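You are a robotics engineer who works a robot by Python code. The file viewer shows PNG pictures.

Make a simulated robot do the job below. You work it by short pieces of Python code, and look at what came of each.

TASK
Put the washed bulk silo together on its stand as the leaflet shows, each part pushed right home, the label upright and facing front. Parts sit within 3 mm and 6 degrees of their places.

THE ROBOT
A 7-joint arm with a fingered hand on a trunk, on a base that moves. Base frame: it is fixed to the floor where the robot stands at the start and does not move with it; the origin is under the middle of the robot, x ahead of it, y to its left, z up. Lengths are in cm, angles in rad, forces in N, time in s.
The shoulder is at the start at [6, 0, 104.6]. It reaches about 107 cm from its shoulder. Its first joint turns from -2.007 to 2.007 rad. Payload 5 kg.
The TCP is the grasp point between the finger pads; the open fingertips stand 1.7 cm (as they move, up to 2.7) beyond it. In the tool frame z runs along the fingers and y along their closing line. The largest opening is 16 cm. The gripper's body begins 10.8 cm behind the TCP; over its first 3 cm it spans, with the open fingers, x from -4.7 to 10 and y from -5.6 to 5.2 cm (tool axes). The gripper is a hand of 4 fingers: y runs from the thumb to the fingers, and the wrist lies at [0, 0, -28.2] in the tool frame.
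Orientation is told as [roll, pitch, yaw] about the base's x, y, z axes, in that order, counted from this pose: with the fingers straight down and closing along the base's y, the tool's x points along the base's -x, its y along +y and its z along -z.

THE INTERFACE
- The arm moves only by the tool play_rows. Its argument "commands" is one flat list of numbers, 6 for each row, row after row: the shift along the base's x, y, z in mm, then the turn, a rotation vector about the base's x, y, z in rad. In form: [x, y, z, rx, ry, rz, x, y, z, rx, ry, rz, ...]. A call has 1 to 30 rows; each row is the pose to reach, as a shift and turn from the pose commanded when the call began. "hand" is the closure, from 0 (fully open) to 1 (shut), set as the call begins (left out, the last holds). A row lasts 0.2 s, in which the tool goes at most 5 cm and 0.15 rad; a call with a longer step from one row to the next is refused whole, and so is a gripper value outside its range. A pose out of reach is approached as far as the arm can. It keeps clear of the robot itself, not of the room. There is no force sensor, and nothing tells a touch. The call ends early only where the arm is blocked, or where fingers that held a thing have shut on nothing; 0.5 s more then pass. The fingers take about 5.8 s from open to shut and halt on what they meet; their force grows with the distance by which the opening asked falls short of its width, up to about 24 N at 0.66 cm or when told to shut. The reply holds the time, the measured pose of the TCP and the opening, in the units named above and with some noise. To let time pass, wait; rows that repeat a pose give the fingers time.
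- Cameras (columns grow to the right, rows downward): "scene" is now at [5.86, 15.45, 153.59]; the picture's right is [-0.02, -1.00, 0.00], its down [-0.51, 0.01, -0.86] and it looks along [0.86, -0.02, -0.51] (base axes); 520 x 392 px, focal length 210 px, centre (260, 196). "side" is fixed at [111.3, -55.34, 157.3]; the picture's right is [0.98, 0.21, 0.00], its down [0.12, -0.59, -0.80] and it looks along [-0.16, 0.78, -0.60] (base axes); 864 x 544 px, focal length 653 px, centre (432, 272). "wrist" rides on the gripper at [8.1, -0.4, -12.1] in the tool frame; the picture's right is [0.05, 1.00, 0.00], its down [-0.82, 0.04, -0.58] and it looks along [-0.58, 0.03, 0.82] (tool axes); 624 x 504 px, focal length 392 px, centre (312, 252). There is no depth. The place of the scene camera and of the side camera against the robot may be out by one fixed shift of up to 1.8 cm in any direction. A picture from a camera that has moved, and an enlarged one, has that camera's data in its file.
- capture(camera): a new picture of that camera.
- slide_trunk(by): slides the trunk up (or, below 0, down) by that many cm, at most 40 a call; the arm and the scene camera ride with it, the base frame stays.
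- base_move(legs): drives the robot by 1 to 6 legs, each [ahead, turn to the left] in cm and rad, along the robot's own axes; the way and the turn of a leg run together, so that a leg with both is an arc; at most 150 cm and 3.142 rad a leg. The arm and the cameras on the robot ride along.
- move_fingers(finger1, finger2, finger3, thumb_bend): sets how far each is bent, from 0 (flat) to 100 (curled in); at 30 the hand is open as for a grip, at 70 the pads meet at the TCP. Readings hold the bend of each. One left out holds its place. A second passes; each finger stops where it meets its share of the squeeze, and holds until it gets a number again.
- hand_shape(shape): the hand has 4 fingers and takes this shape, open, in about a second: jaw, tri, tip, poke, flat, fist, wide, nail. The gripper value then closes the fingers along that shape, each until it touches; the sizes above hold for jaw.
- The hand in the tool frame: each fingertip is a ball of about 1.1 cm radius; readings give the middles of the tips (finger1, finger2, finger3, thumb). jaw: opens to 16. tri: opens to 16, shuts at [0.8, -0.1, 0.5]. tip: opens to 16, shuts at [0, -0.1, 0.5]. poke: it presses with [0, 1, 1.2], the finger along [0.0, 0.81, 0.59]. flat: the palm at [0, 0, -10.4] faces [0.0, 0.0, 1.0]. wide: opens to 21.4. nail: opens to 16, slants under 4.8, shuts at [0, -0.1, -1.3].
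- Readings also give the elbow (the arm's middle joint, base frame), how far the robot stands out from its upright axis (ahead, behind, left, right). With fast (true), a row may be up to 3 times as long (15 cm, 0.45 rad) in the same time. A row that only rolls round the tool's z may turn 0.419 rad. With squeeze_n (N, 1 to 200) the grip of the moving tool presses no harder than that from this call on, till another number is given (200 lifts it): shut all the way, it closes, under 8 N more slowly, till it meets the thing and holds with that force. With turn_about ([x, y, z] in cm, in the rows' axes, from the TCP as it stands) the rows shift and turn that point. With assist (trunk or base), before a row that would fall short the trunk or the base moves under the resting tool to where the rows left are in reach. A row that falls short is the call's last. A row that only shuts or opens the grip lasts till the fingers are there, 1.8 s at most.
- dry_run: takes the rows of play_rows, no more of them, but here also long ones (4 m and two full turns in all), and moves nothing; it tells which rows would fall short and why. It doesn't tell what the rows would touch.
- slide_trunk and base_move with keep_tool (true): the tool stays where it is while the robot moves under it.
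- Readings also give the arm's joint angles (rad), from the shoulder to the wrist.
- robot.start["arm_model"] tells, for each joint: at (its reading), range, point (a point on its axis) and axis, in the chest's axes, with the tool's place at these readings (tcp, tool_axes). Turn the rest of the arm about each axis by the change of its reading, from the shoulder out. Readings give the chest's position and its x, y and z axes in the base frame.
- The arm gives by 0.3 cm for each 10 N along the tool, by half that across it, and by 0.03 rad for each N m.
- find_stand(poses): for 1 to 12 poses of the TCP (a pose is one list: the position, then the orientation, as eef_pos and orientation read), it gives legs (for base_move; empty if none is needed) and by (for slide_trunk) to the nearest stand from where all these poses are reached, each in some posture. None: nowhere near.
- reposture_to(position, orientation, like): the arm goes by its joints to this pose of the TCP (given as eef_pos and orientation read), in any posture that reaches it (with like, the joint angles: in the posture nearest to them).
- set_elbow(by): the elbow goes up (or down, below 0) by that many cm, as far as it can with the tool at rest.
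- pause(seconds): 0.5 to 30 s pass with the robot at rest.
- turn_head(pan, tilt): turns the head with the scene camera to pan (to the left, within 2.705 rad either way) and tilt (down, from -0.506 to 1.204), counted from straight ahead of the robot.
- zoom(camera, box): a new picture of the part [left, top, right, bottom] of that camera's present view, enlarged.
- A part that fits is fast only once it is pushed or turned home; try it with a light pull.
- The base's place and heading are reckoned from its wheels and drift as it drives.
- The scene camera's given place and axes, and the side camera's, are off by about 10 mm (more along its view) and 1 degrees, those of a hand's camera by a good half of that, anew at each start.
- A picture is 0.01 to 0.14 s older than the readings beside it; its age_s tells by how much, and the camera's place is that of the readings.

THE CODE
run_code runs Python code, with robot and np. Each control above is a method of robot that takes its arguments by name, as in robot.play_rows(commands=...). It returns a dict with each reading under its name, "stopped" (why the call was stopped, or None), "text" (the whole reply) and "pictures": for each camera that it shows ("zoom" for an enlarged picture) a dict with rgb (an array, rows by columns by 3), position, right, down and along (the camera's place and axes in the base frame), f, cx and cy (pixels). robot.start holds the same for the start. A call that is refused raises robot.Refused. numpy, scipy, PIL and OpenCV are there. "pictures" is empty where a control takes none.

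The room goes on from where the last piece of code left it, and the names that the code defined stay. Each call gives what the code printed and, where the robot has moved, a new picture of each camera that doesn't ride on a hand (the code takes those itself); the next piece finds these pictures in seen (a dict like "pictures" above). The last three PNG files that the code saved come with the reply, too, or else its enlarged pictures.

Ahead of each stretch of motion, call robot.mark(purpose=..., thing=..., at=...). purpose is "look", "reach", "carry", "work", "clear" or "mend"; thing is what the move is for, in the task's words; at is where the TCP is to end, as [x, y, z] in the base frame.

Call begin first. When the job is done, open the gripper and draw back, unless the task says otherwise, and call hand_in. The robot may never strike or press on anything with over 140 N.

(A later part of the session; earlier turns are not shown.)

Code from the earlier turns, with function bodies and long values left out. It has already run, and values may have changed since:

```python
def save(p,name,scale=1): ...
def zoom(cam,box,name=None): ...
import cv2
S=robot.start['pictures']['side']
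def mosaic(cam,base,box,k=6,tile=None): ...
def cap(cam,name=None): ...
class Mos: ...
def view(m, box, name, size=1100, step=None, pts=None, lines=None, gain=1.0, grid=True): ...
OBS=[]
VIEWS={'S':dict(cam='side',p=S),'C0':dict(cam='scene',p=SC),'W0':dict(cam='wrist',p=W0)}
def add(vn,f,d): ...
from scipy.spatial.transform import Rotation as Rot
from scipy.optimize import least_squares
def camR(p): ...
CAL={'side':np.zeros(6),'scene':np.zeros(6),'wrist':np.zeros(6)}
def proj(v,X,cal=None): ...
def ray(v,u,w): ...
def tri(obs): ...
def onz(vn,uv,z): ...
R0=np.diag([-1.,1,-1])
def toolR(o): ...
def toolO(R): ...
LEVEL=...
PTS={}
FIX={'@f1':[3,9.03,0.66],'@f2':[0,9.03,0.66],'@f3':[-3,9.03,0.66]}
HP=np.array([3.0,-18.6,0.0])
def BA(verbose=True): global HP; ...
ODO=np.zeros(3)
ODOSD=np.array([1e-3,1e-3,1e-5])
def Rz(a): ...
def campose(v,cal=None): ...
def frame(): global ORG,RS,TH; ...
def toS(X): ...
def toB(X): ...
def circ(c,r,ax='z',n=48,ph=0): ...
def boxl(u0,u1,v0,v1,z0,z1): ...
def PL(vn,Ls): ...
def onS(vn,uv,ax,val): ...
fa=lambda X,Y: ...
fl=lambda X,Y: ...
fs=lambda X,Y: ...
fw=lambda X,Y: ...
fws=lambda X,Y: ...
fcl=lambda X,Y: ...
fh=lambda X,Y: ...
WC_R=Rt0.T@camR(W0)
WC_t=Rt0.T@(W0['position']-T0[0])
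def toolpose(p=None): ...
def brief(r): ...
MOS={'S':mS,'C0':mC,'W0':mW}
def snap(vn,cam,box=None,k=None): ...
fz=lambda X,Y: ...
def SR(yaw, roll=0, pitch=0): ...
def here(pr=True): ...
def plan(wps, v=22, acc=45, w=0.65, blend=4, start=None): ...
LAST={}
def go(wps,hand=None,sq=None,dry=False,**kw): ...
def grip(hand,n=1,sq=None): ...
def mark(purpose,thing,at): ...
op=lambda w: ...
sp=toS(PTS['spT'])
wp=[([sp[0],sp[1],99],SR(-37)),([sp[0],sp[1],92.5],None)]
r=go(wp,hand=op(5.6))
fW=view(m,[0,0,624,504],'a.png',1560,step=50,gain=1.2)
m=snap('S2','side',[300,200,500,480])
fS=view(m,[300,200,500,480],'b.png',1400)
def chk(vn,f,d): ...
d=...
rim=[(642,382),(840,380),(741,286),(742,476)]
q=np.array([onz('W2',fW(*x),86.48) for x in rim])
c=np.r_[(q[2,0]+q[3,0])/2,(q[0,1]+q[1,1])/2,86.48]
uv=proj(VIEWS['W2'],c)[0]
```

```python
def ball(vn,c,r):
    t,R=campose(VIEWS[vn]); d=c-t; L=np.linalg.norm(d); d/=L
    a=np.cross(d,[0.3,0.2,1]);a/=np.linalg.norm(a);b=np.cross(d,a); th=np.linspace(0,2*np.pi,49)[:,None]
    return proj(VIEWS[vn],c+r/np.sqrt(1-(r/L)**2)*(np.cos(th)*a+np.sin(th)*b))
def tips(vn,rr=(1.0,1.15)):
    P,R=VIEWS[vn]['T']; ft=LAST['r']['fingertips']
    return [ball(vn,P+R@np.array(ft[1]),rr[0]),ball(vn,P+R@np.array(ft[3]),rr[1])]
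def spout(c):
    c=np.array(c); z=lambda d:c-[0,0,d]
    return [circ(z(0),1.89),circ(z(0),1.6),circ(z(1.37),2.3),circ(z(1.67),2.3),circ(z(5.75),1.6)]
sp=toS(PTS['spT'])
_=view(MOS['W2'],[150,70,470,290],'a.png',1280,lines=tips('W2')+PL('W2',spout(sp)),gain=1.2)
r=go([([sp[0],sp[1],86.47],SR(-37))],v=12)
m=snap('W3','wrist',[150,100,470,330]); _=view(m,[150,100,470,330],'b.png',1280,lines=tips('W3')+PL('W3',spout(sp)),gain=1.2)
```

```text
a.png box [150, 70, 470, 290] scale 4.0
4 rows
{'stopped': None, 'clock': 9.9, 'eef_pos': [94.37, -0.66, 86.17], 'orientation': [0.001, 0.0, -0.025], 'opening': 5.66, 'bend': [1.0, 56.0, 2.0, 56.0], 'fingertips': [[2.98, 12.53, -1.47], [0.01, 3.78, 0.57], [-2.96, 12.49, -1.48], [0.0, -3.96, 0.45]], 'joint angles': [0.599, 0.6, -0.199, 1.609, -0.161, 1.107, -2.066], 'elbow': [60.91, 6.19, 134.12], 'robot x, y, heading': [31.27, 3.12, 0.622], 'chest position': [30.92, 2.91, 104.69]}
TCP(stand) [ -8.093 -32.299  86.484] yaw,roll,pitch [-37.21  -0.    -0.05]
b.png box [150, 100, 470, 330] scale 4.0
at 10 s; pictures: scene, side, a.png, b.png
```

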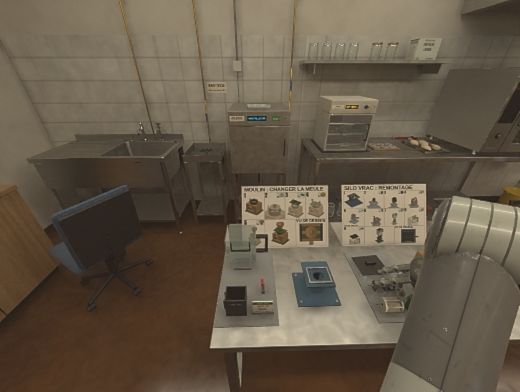

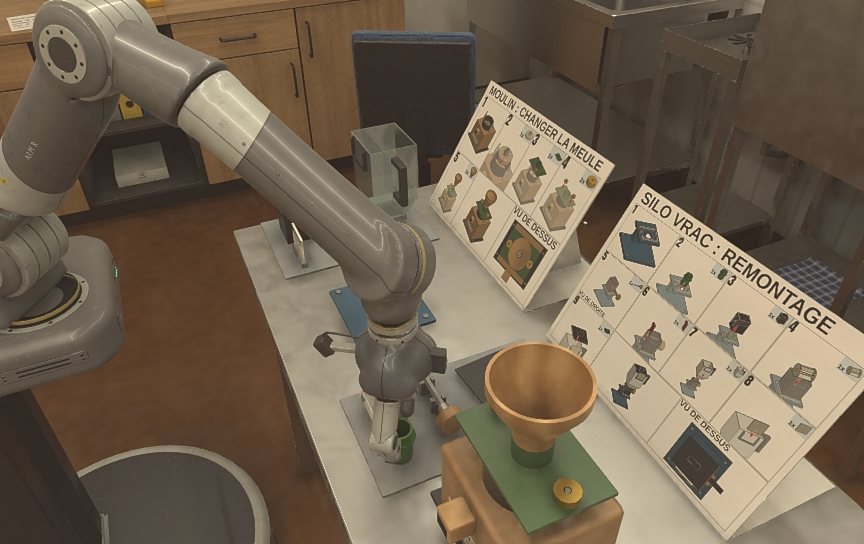

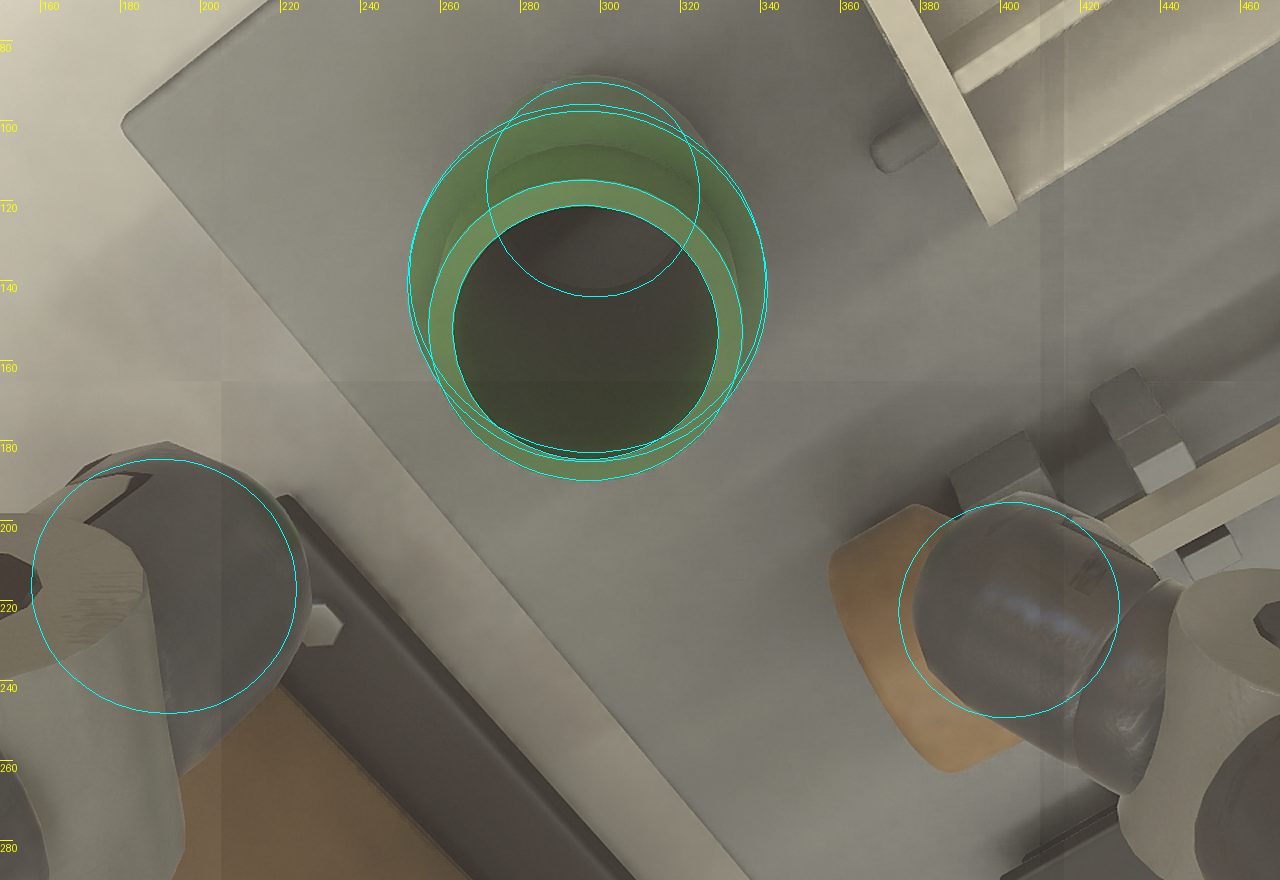

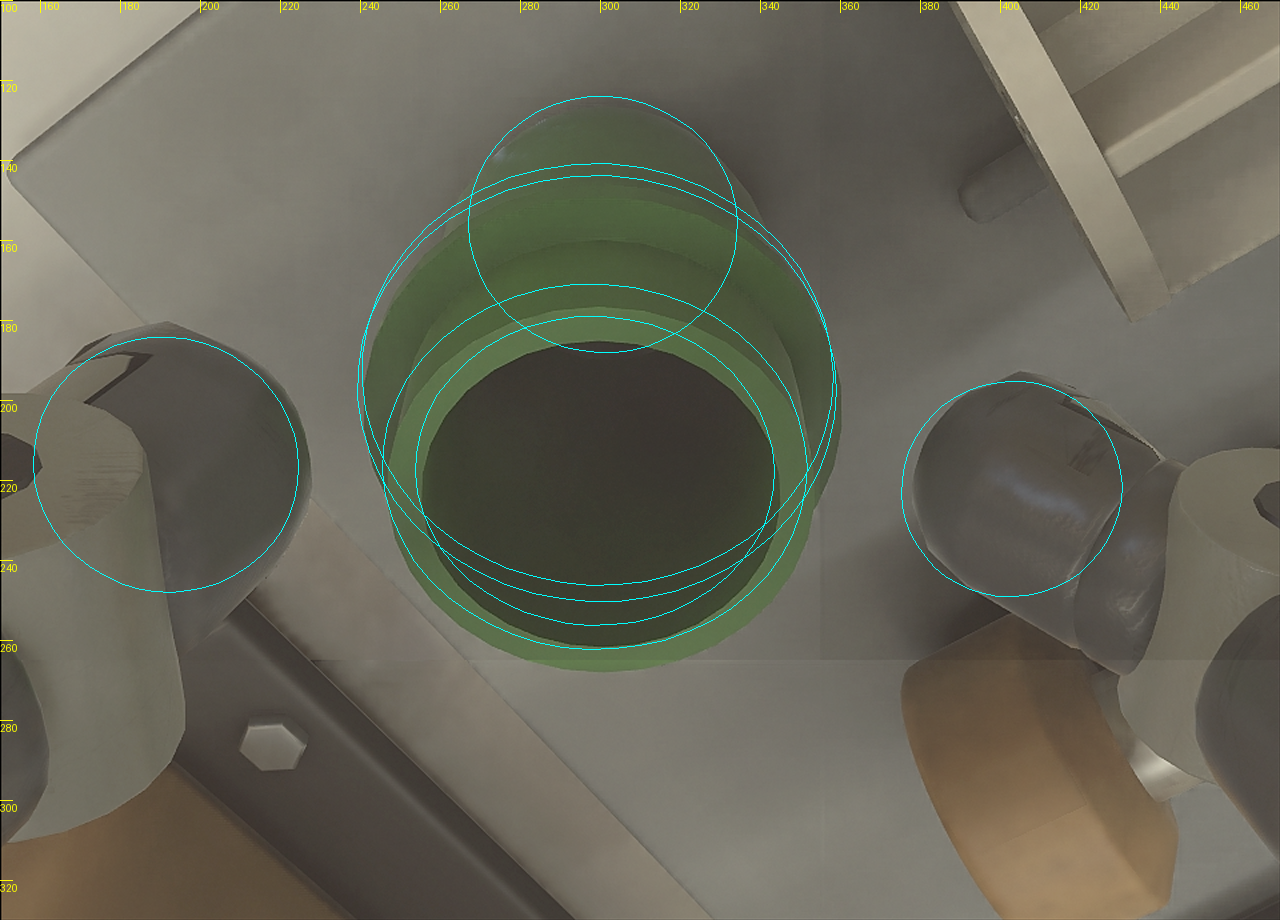

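```python
m=snap('W3','wrist'); fW=view(m,[0,0,624,504],'a.png',1560,step=50,gain=1.2)
m=snap('S3','side',[300,280,470,480]); fS=view(m,[300,280,470,480],'b.png',1200)
AM=robot.start['arm_model']
def FK(r):
    q=np.array(r['joint angles'])-AM['at']; R=np.eye(3); t=np.zeros(3)
    for p,a,d in zip(AM['point'],AM['axis'],q):
        Q=Rot.from_rotvec(np.array(a)/np.linalg.norm(a)*d).as_matrix(); p=np.array(p); t=t+R@(p-Q@p); R=R@Q
    C=np.array(r['chest axes']).T
    return np.array(r['chest position'])+C@(R@AM['tcp']+t), C@R@np.array(AM['tool_axes']).T
print(FK(LAST['r'])[0],LAST['r']['eef_pos'],toolpose()[0])
r2=dict(LAST['r']); r2['joint angles']=[0.585, 0.532, -0.216, 1.55, -0.227, 1.264, -2.112]; print(FK(r2)[0],VIEWS['W2']['T'][0])
print(LAST['r']['text'])
print(robot.dry_run(commands=[0.]*6))
```

```text
a.png box [0, 0, 624, 504] scale 2.5
b.png box [300, 280, 470, 480] scale 6.0
[94.3470196  -0.65341442 86.44896452] [94.37, -0.66, 86.17] [94.37085854 -0.72631713 86.48391708]
[94.46262502 -0.51193693 92.57258485] [94.40698365 -0.53520218 92.57581069]
clock: 9.9
eef_pos: [94.37, -0.66, 86.17]
orientation: [0.001, 0.0, -0.025]
opening: 5.66
shape: tip
bend: [1.0, 56.0, 2.0, 56.0]
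fingertips: [[2.98, 12.53, -1.47], [0.01, 3.78, 0.57], [-2.96, 12.49, -1.48], [0.0, -3.96, 0.45]]
joint angles: [0.599, 0.6, -0.199, 1.609, -0.161, 1.107, -2.066]
elbow: [60.91, 6.19, 134.12]
joints allow a turn about the tool's z of: [6.283, -1.396]
trunk travel left (down, up): [-65.5, 33.5]
robot x, y, heading: [31.27, 3.12, 0.622]
stands out: [61.0, 30.2, 34.5, 48.0]
chest position: [30.92, 2.91, 104.69]
chest axes: [[0.811, 0.585, -0.0001], [-0.585, 0.811, 0.0001], [0.0001, 0.0, 1.0]]
head pan, tilt: [-0.019, 0.538]
{'stopped': None, 'text': 'every row is in reach\nfingertips at the last pose, as now bent (base frame): [[91.7, 12.1, 87.8], [94.4, 3.3, 85.7], [97.7, 11.9, 87.8], [94.2, -4.5, 85.9]]', 'every row is in reach': '', 'fingertips at the last pose, as now bent (base frame)': [[91.7, 12.1, 87.8], [94.4, 3.3, 85.7], [97.7, 11.9, 87.8], [94.2, -4.5, 85.9]], 'pictures': {}}
at 10 s; pictures: scene, side, a.png, b.png
```

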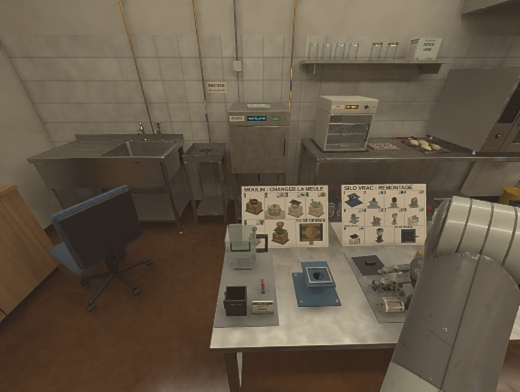

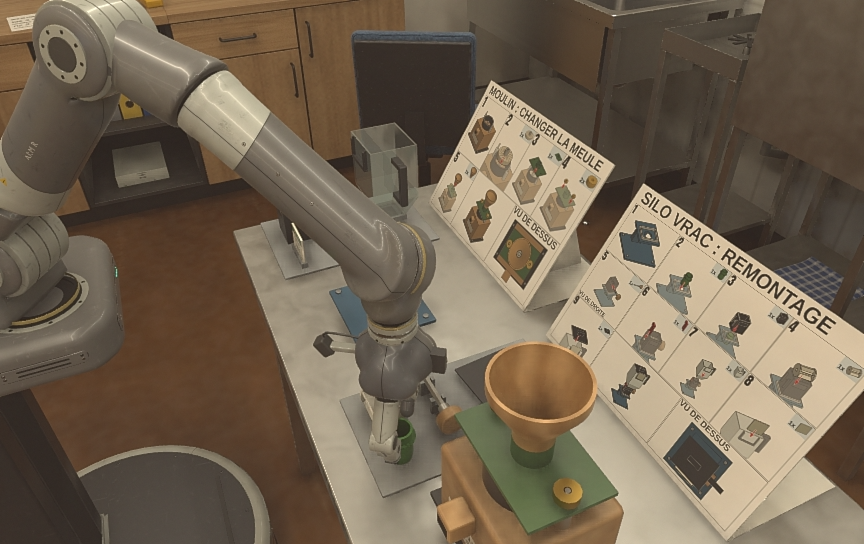

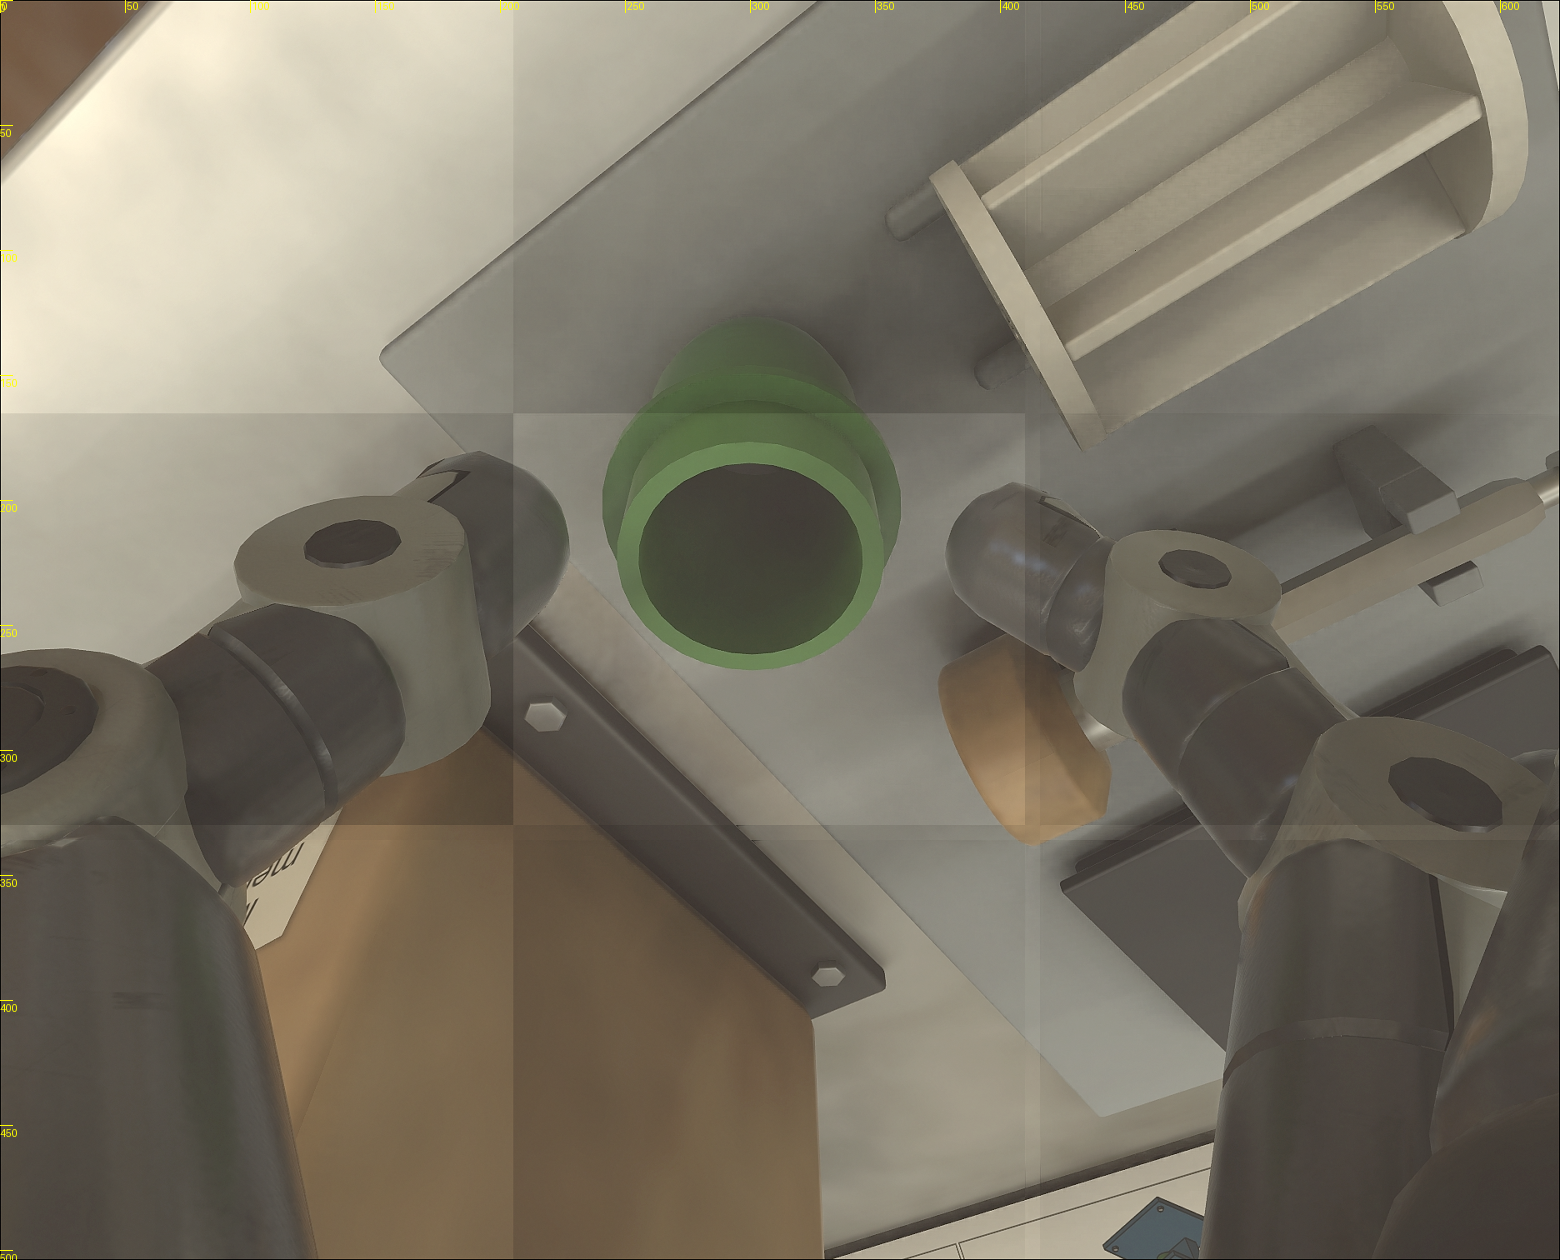

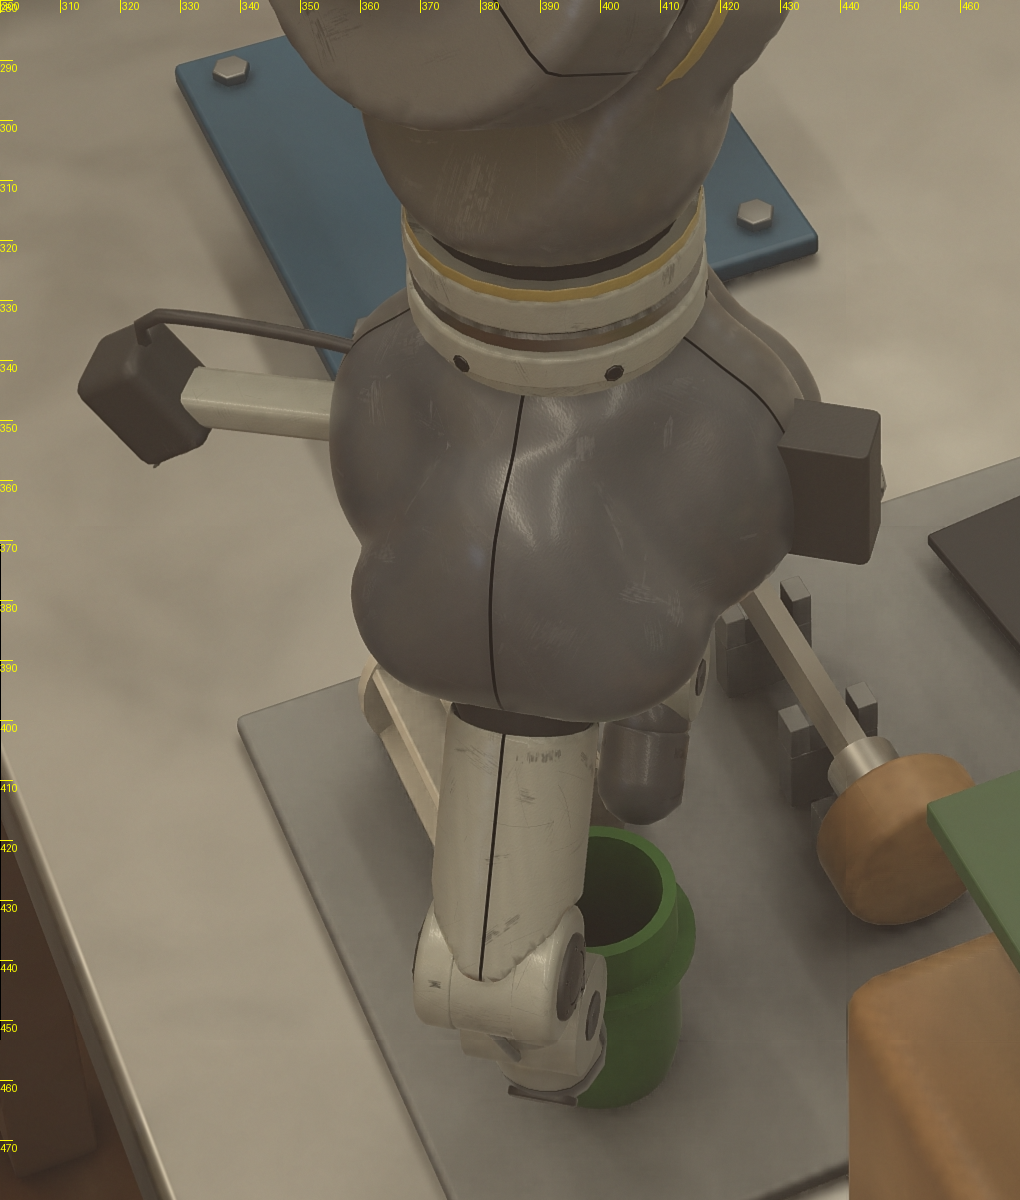

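```python
d=dict(rtFR=(377,357),ax1F=(1434,513),ax1B=(1458,592),lidFL=(1543,652),lidFR=(1060,888),mb1=(828,977),mb0=(545,717),rtBR=(1101,1118))
chk('W3',fW,d); add('W3',fW,d)
fW2=lambda X,Y:((X+.5)/2.5,(Y+.5)/2.5)
add('W2',fW2,dict(mb0=(573,566),rtBR=(1045,964)))
add('C0',lambda X,Y:(230+(X+.5)/18,195+(Y+.5)/18),dict(mb0=(1098,465)))
def rimc(vn,f,rim,z):
    q=np.array([onz(vn,f(*x),z) for x in rim]); s=least_squares(lambda c:np.linalg.norm(q[:,:2]-c[:2],axis=1)-c[2],np.r_[q[:,:2].mean(0),1.9]).x
    return np.r_[s[:2],z],s[2]
c,rr=rimc('W3',fW,[(617,558),(885,556),(750,441),(752,670)],86.36); print(rr); OBS.append(('W3','spT',*proj(VIEWS['W3'],c)[0]))
add('S3',fS,{'@s-60':(461,364),'@s-120':(614,373)})
ST={}
for k,Pr in {'0':[58.94,21.93,107.2],'1':[65.935,55.26,107.31],'2':[94.63,-0.39,92.29],'3':[94.37,-0.66,86.17]}.items():
    T=VIEWS['W'+k]['T']; ST[k]=dict(Pr=np.array(Pr),Pc=T[0],R=T[1],d=np.zeros(6),old=k=='0')
for vn,v in VIEWS.items():
    v['st']='0' if vn=='S' else vn[1:]
    if v['cam']=='wrist': v.pop('d',None)
SRC='Pr'; STSD=[.08,.08,.08,.002,.002,.002]
rod=lambda w:cv2.Rodrigues(np.array(w,float))[0]
def stpose(k):
    s=ST[k]; P=s[SRC]+s['d'][:3]; R=rod(s['d'][3:])@s['R']
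    if s.get('old'): Q=Rz(ODO[2]); P=Q@P+[ODO[0],ODO[1],0]; R=Q@R
    return P,R
def campose(v,cal=None):
    c=(cal or CAL)[v['cam']]; p=v['p']
    if v['cam']=='wrist':
        P,Rt=stpose(v['st']); R=Rt@WC_R; t=P+Rt@WC_t
        return t+R@c[:3],R@rod(c[3:6])
    if 'R' not in v: v['R']=camR(p)
    R=v['R']; t=np.array(p['position'])+R@c[:3]; R=R@rod(c[3:6])
    if v['cam']=='side': return S['position']+v['R']@c[:3],R
    if 'd' in v: t=t+v['d'][:3]; R=rod(v['d'][3:])@R
    if v.get('old'): Q=Rz(ODO[2]); t=Q@t+[ODO[0],ODO[1],0]; R=Q@R
    return t,R
def BA(verbose=True):
    global HP
    cnt={}
    for o in OBS: cnt.setdefault(o[1],set()).add(o[0] if (VIEWS[o[0]]['cam']!='side' or o[1][0]=='#') else 'S')
    nm=[n for n in sorted(cnt) if n[0]!='@' and len(cnt[n])>1]
    for n in nm:
        if n not in PTS: PTS[n]=tri([(o[0],o[2],o[3]) for o in OBS if o[1]==n])
    ob=[o for o in OBS if o[1] in nm or o[1][0]=='@']
    dv=[VIEWS[vn] for vn in VIEWS if VIEWS[vn]['cam']=='scene' and any(o[0]==vn for o in ob)]
    sk=sorted({VIEWS[o[0]]['st'] for o in ob if o[1][0]=='@' or VIEWS[o[0]]['cam']=='wrist'}); dv+=[ST[k] for k in sk]
    K=24
    x0=np.concatenate([CAL['side'],CAL['scene'],CAL['wrist'],HP,ODO]+[PTS[n] for n in nm]+[v.get('d',np.zeros(6)) for v in dv])
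    byv={}
    for o in ob: byv.setdefault(o[0],[]).append(o)
    def res(x,rep=False):
        cal={'side':x[:6],'scene':x[6:12],'wrist':x[12:18]}; hp=x[18:21]; ODO[:]=x[21:24]
        P={n:x[K+3*i:K+3+3*i] for i,n in enumerate(nm)}
        k=K+3*len(nm); r=[]
        for i,v in enumerate(dv):
            v['d']=x[k+6*i:k+6*i+6].copy(); r.append(v['d']/v.get('sd',STSD))
        for vn,os in byv.items():
            v=VIEWS[vn]; X=[]; TP,TR=stpose(v['st'])
            for o in os:
                n=o[1]
                if n[0]=='@':
                    if n in FIX: q=np.array(FIX[n])
                    else: a=np.radians(float(n[2:]))+hp[2]; q=np.array([hp[0]*np.cos(a),hp[0]*np.sin(a),hp[1]])
                    X.append(TP+TR@q)
                else: X.append(P[n])
            e=proj(v,np.array(X),cal)-np.array([o[2:4] for o in os])
            sg=np.array([{'side':.2,'scene':.1,'wrist':.3}[v['cam']]*(2.5 if o[1] in FIX or o[1][:2] in('rt','lt') else 1) for o in os])
            if rep: print(vn,'rms %.2f'%np.sqrt((e**2).mean()),[(o[1],ee.round(1).tolist()) for o,ee,s in zip(os,e,sg) if np.abs(ee).max()>1.8*s],end=' | ')
            r.append((e/sg[:,None]).ravel())
        r+= [cal['side']/[1.5,1.5,2,.02,.02,.02],cal['scene']/[1.3,1.3,1.8,.017,.017,.017],cal['wrist']/[.5,.5,.7,.012,.012,.012],ODO/ODOSD]
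        for g in LEVEL:
            z=np.array([P[n][2] for n in g if n in P]); 
            if len(z)>1: r.append((z-z.mean())/0.03)
        return np.concatenate(r)
    s=least_squares(res,x0,loss='soft_l1',f_scale=2,x_scale='jac')
    x=s.x; res(x,verbose)
    CAL.update(side=x[:6],scene=x[6:12],wrist=x[12:18]); HP=x[18:21]
    for i,n in enumerate(nm): PTS[n]=x[K+3*i:K+3+3*i]
    C=np.linalg.pinv(s.jac.T@s.jac); sd=np.sqrt(np.diag(C))
    frame()
    if verbose:
        print('\ncost',s.cost)
        for i,c in enumerate(['side','scene','wrist']): print(c,CAL[c].round(4),'sd',sd[6*i:6*i+6].round(4))
        for k in sk: print('state',k,'-read',(ST[k][SRC]+ST[k]['d'][:3]-ST[k]['Pr']).round(2),'-cam',(ST[k][SRC]+ST[k]['d'][:3]-ST[k]['Pc']).round(2),ST[k]['d'][3:].round(4))
        i=nm.index('fFL'); print('HP',HP,'ODO',ODO,'ORG',ORG.round(3),np.degrees(TH).round(2),'fFL',PTS['fFL'].round(2),'sd',sd[K+3*i:K+3+3*i].round(3))
for SRC in('Pc','Pr'):
    print('=====',SRC); BA(); P,Rr=stpose('3'); print('spout in tool',Rr.T@(PTS['spT']-P), 'tray',PTS['rtFR'][2], 'hopper',toS(PTS['hoFL'])-toS(PTS['hoBR']))
```

```text
rtFR [-1.22 -3.25]; ax1F [-1.07 -4.5 ]; ax1B [-1.34 -5.5 ]; lidFL [ 1.86 -3.3 ]; lidFR [ 0.41 -2.64]; mb1 [-0.16 -2.55]; 
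1.9297920402746325
===== Pc
S rms 0.16 [] | C0 rms 0.07 [] | W0 rms 0.18 [] | W1 rms 0.19 [] | S1 rms 0.06 [] | C1 rms 0.06 [] | W2 rms 0.19 [] | S2 rms 0.06 [] | W3 rms 0.25 [('lidFL', [0.8, 0.2])] | S3 rms 0.04 [] | 
cost 57.71287741297334
side [-0.5832  0.9787 -1.2888 -0.0012 -0.0008  0.0137] sd [0.1631 0.1342 0.2059 0.0011 0.0016 0.0015]
scene [ 0.2285 -0.0572 -0.285   0.0114  0.003   0.0023] sd [0.2769 0.1794 0.2472 0.0068 0.0068 0.0066]
wrist [ 0.0519  0.4596  0.4023 -0.0068  0.0082  0.0051] sd [0.0518 0.057  0.0555 0.0017 0.002  0.0018]
state 0 -read [-0.03 -0.01  0.11] -cam [-0.02 -0.01  0.1 ] [-0.     -0.0004  0.0002]
state 1 -read [-0.06 -0.13 -0.11] -cam [ 0.    0.01 -0.1 ] [-0.0014 -0.0001 -0.0006]
state 2 -read [-0.15 -0.09  0.33] -cam [0.07 0.06 0.05] [-0.0002  0.0001 -0.0016]
state 3 -read [-0.06 -0.1   0.27] -cam [-0.06 -0.04 -0.04] [ 0.0009 -0.0009  0.0018]
HP [  3.0022092  -18.59147006  -0.12482943] ODO [-0.70601381  0.21193122 -0.01112219] ORG [82.148 30.087  0.   ] 35.81 fFL [76.94 31.42 89.69] sd [0.07  0.079 0.08 ]
spout in tool [ 0.05728097 -0.12505429 -0.03244339] tray 80.65420544051133 hopper [-10.07528268  11.96335901  -0.0237544 ]
===== Pr
S rms 0.18 [] | C0 rms 0.07 [] | W0 rms 0.19 [] | W1 rms 0.20 [] | S1 rms 0.05 [] | C1 rms 0.06 [] | W2 rms 0.18 [] | S2 rms 0.06 [] | W3 rms 0.25 [('lidFL', [0.7, 0.2])] | S3 rms 0.05 [] | 
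cost 59.572053427303686
side [-0.3753  1.1398 -1.3332 -0.0005 -0.0016  0.014 ] sd [0.1584 0.138  0.2041 0.0012 0.0016 0.0015]
scene [ 0.254  -0.067  -0.2994  0.0107  0.0022  0.0027] sd [0.2719 0.1753 0.2421 0.0067 0.0068 0.0066]
wrist [ 0.0331  0.4718  0.3797 -0.006   0.0094  0.005 ] sd [0.0519 0.0572 0.0559 0.0017 0.002  0.0018]
state 0 -read [-0.02 -0.01 -0.  ] -cam [-0.01 -0.01 -0.01] [-0.      0.0001  0.0001]
state 1 -read [-0.01  0.04 -0.21] -cam [ 0.05  0.17 -0.19] [-0.0008  0.0003 -0.0004]
state 2 -read [-0.03 -0.    0.11] -cam [ 0.19  0.14 -0.17] [-0.0005  0.     -0.0016]
state 3 -read [ 0.05 -0.02  0.04] -cam [ 0.05  0.05 -0.27] [ 0.0008 -0.0009  0.0018]
HP [  3.00857087 -18.61659481  -0.12526192] ODO [-0.6674299   0.27476886 -0.01090997] ORG [82.219 30.22   0.   ] 35.84 fFL [77.   31.56 89.51] sd [0.07  0.08  0.081]
spout in tool [ 0.06174331 -0.12764743 -0.03778852] tray 80.45667207155506 hopper [-10.0877416   11.98825644  -0.0170482 ]
at 10 s; pictures: none, as the robot has not moved
```

```python
CMD=list(stpose('3'))
def ang(R): return Rot.from_matrix(RS.T@R@R0.T).as_euler('zxy',degrees=True)
def here():
    r=LAST['r']; print('CMD',toS(CMD[0]).round(3),ang(CMD[1]).round(2),' read',toS(r['eef_pos']).round(3),ang(toolR(r['orientation'])).round(2))
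def brief(r): print({k:r[k] for k in('stopped','clock','opening','bend','fingertips','joint angles','chest position') if k in r})
def send(rows,hand=None,sq=None):
    rows=np.round(np.array(rows,float),5); a={}
    if hand is not None: a['hand']=float(hand)
    if sq is not None: a['squeeze_n']=sq
    r=robot.play_rows(commands=[float(x) for x in rows.ravel()],**a); LAST['r']=r
    CMD[0]=CMD[0]+rows[-1,:3]/10; CMD[1]=rod(rows[-1,3:])@CMD[1]
    print(len(rows),'rows',end=' '); brief(r); here()
    if r['stopped']: print(r['text']); raise RuntimeError('stopped')
    return r
def go(wps,hand=None,sq=None,dry=False,hold=0,**kw):
    rows=plan(wps,start=tuple(CMD),**kw); rows=np.vstack([rows]+[rows[-1:]]*hold); assert len(rows)<=30,len(rows)
    if dry: print(len(rows),robot.dry_run(commands=[float(x) for x in rows.ravel()])['text']); return
    return send(rows,hand,sq)
def grip(hand,n=1,sq=None): return send(np.zeros((n,6)),hand,sq)
def snap(vn,cam,box=None,k=None):
    p=cap(cam); st=vn[1:]
    if st not in ST:
        T=toolpose(p if cam=='wrist' else None); r=LAST['r']
        Rm=Rot.from_matrix(np.array([T[1],toolR(r['orientation'])])).mean().as_matrix()
        ST[st]=dict(Pr=np.array(r['eef_pos']),Pc=T[0],R=Rm,d=np.zeros(6),cmd=tuple(CMD),ft=r['fingertips'])
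    VIEWS[vn]=dict(cam=cam,p=p,st=st)
    if cam=='scene': VIEWS[vn]['sd']=[.3,.3,.1,.01,.01,.01]; VIEWS[vn]['d']=VIEWS['C1']['d'].copy()
    H,W=p['rgb'].shape[:2]
    MOS[vn]=Mos(cam,p,box or [0,0,W,H],k or (3 if cam=='wrist' else 6)); return MOS[vn]
def look(vn,box,name,size=1100,k=None,L=None,**kw):
    cam={'W':'wrist','S':'side','C':'scene'}[vn[0]]; m=snap(vn,cam,box,k)
    return view(m,box,name,size,lines=None if L is None else PL(vn,L() if callable(L) else L),**kw)
def tips(vn,rr=(1.0,1.25)):
    P,R=stpose(vn[1:]); ft=ST[vn[1:]]['ft']
    return [ball(vn,P+R@np.array(ft[1]),rr[0]),ball(vn,P+R@np.array(ft[3]),rr[1])]
t=CMD[1]@np.array([0.05,-0.08,-0.17])*10
r=send([np.r_[t,0,0,0]]*6,hand=1,sq=16)
fW=look('W4',[150,100,470,330],'a.png',1280,gain=1.2)
```

```text
6 rows {'stopped': None, 'clock': 11.6, 'opening': 3.47, 'bend': [11.0, 63.0, 9.0, 61.0], 'fingertips': [[3.04, 11.38, -0.6], [-0.03, 2.48, 0.6], [-3.03, 11.6, -0.75], [0.1, -3.0, 0.3]], 'joint angles': [0.6, 0.597, -0.199, 1.611, -0.162, 1.11, -2.068], 'chest position': [30.92, 2.9, 104.69]}
CMD [ -8.283 -32.226  86.38 ] [-37.24   0.    -0.12]  read [ -8.146 -32.085  86.5  ] [-37.27   0.05  -0.03]
a.png box [150, 100, 470, 330] scale 4.0
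at 12 s; pictures: scene, side, a.png
```

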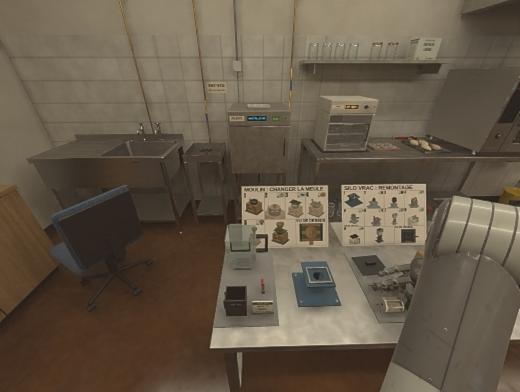

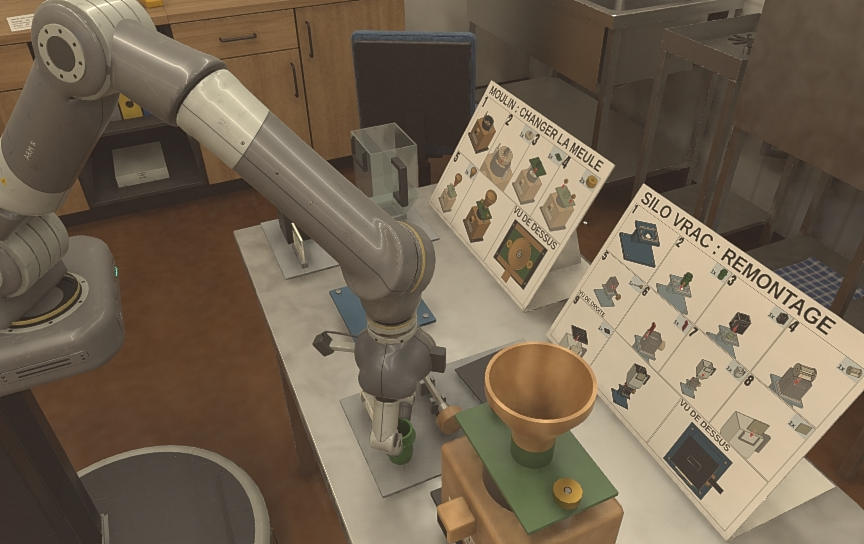

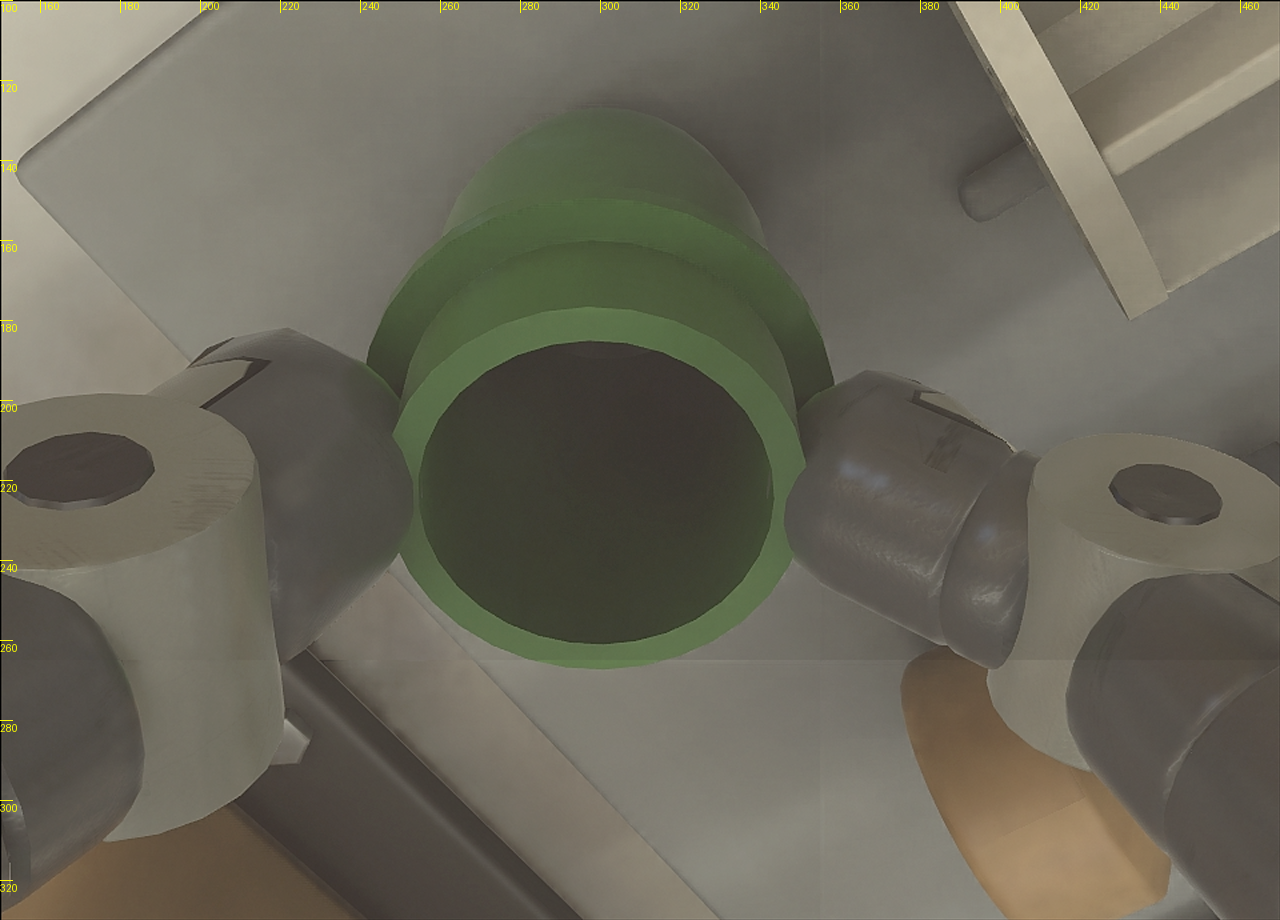

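```python
mark('carry','spout',[0,0,90.5])
c=toS(CMD[0])
r=go([([c[0],c[1],96.5],None),([0.05,0.07,99.5],SR(-37)),([0.05,0.07,95.8],None)])
def stand_l():
    P=lambda *n:np.array([toS(PTS[k]) for k in n]); zt=PTS['tFL'][2]
    return [P('fFL','fFR','fBR','fBL','fFL'),P('tFL','tFR','tBR','tBL','tFL'),circ([0,0,zt],2.0)]
L=stand_l()+spout([0,0,95.67])
fW=look('W5',[0,0,624,504],'a.png',1560,L=L,step=50,gain=1.2)
fS=look('S5',[325,110,435,300],'b.png',1330,L=L)
fC=look('C5',[285,200,355,310],'c.png',1320,L=L,gain=1.2)
```

```text
13 rows {'stopped': None, 'clock': 14.7, 'opening': 3.45, 'bend': [24.0, 63.0, 28.0, 61.0], 'fingertips': [[2.99, 9.81, 0.35], [-0.03, 2.48, 0.6], [-3.0, 9.37, 0.48], [0.1, -3.0, 0.3]], 'joint angles': [0.086, 0.328, -0.075, 1.756, -0.319, 1.253, -1.443], 'chest position': [30.93, 2.93, 104.66]}
CMD [ 0.05  0.07 95.8 ] [-37.   0.   0.]  read [ 0.153  0.124 96.01 ] [-36.93   0.11   0.34]
a.png box [0, 0, 624, 504] scale 2.5
b.png box [325, 110, 435, 300] scale 7.0
c.png box [285, 200, 355, 310] scale 12.0
at 15 s; pictures: scene, side, a.png, b.png, c.png
```

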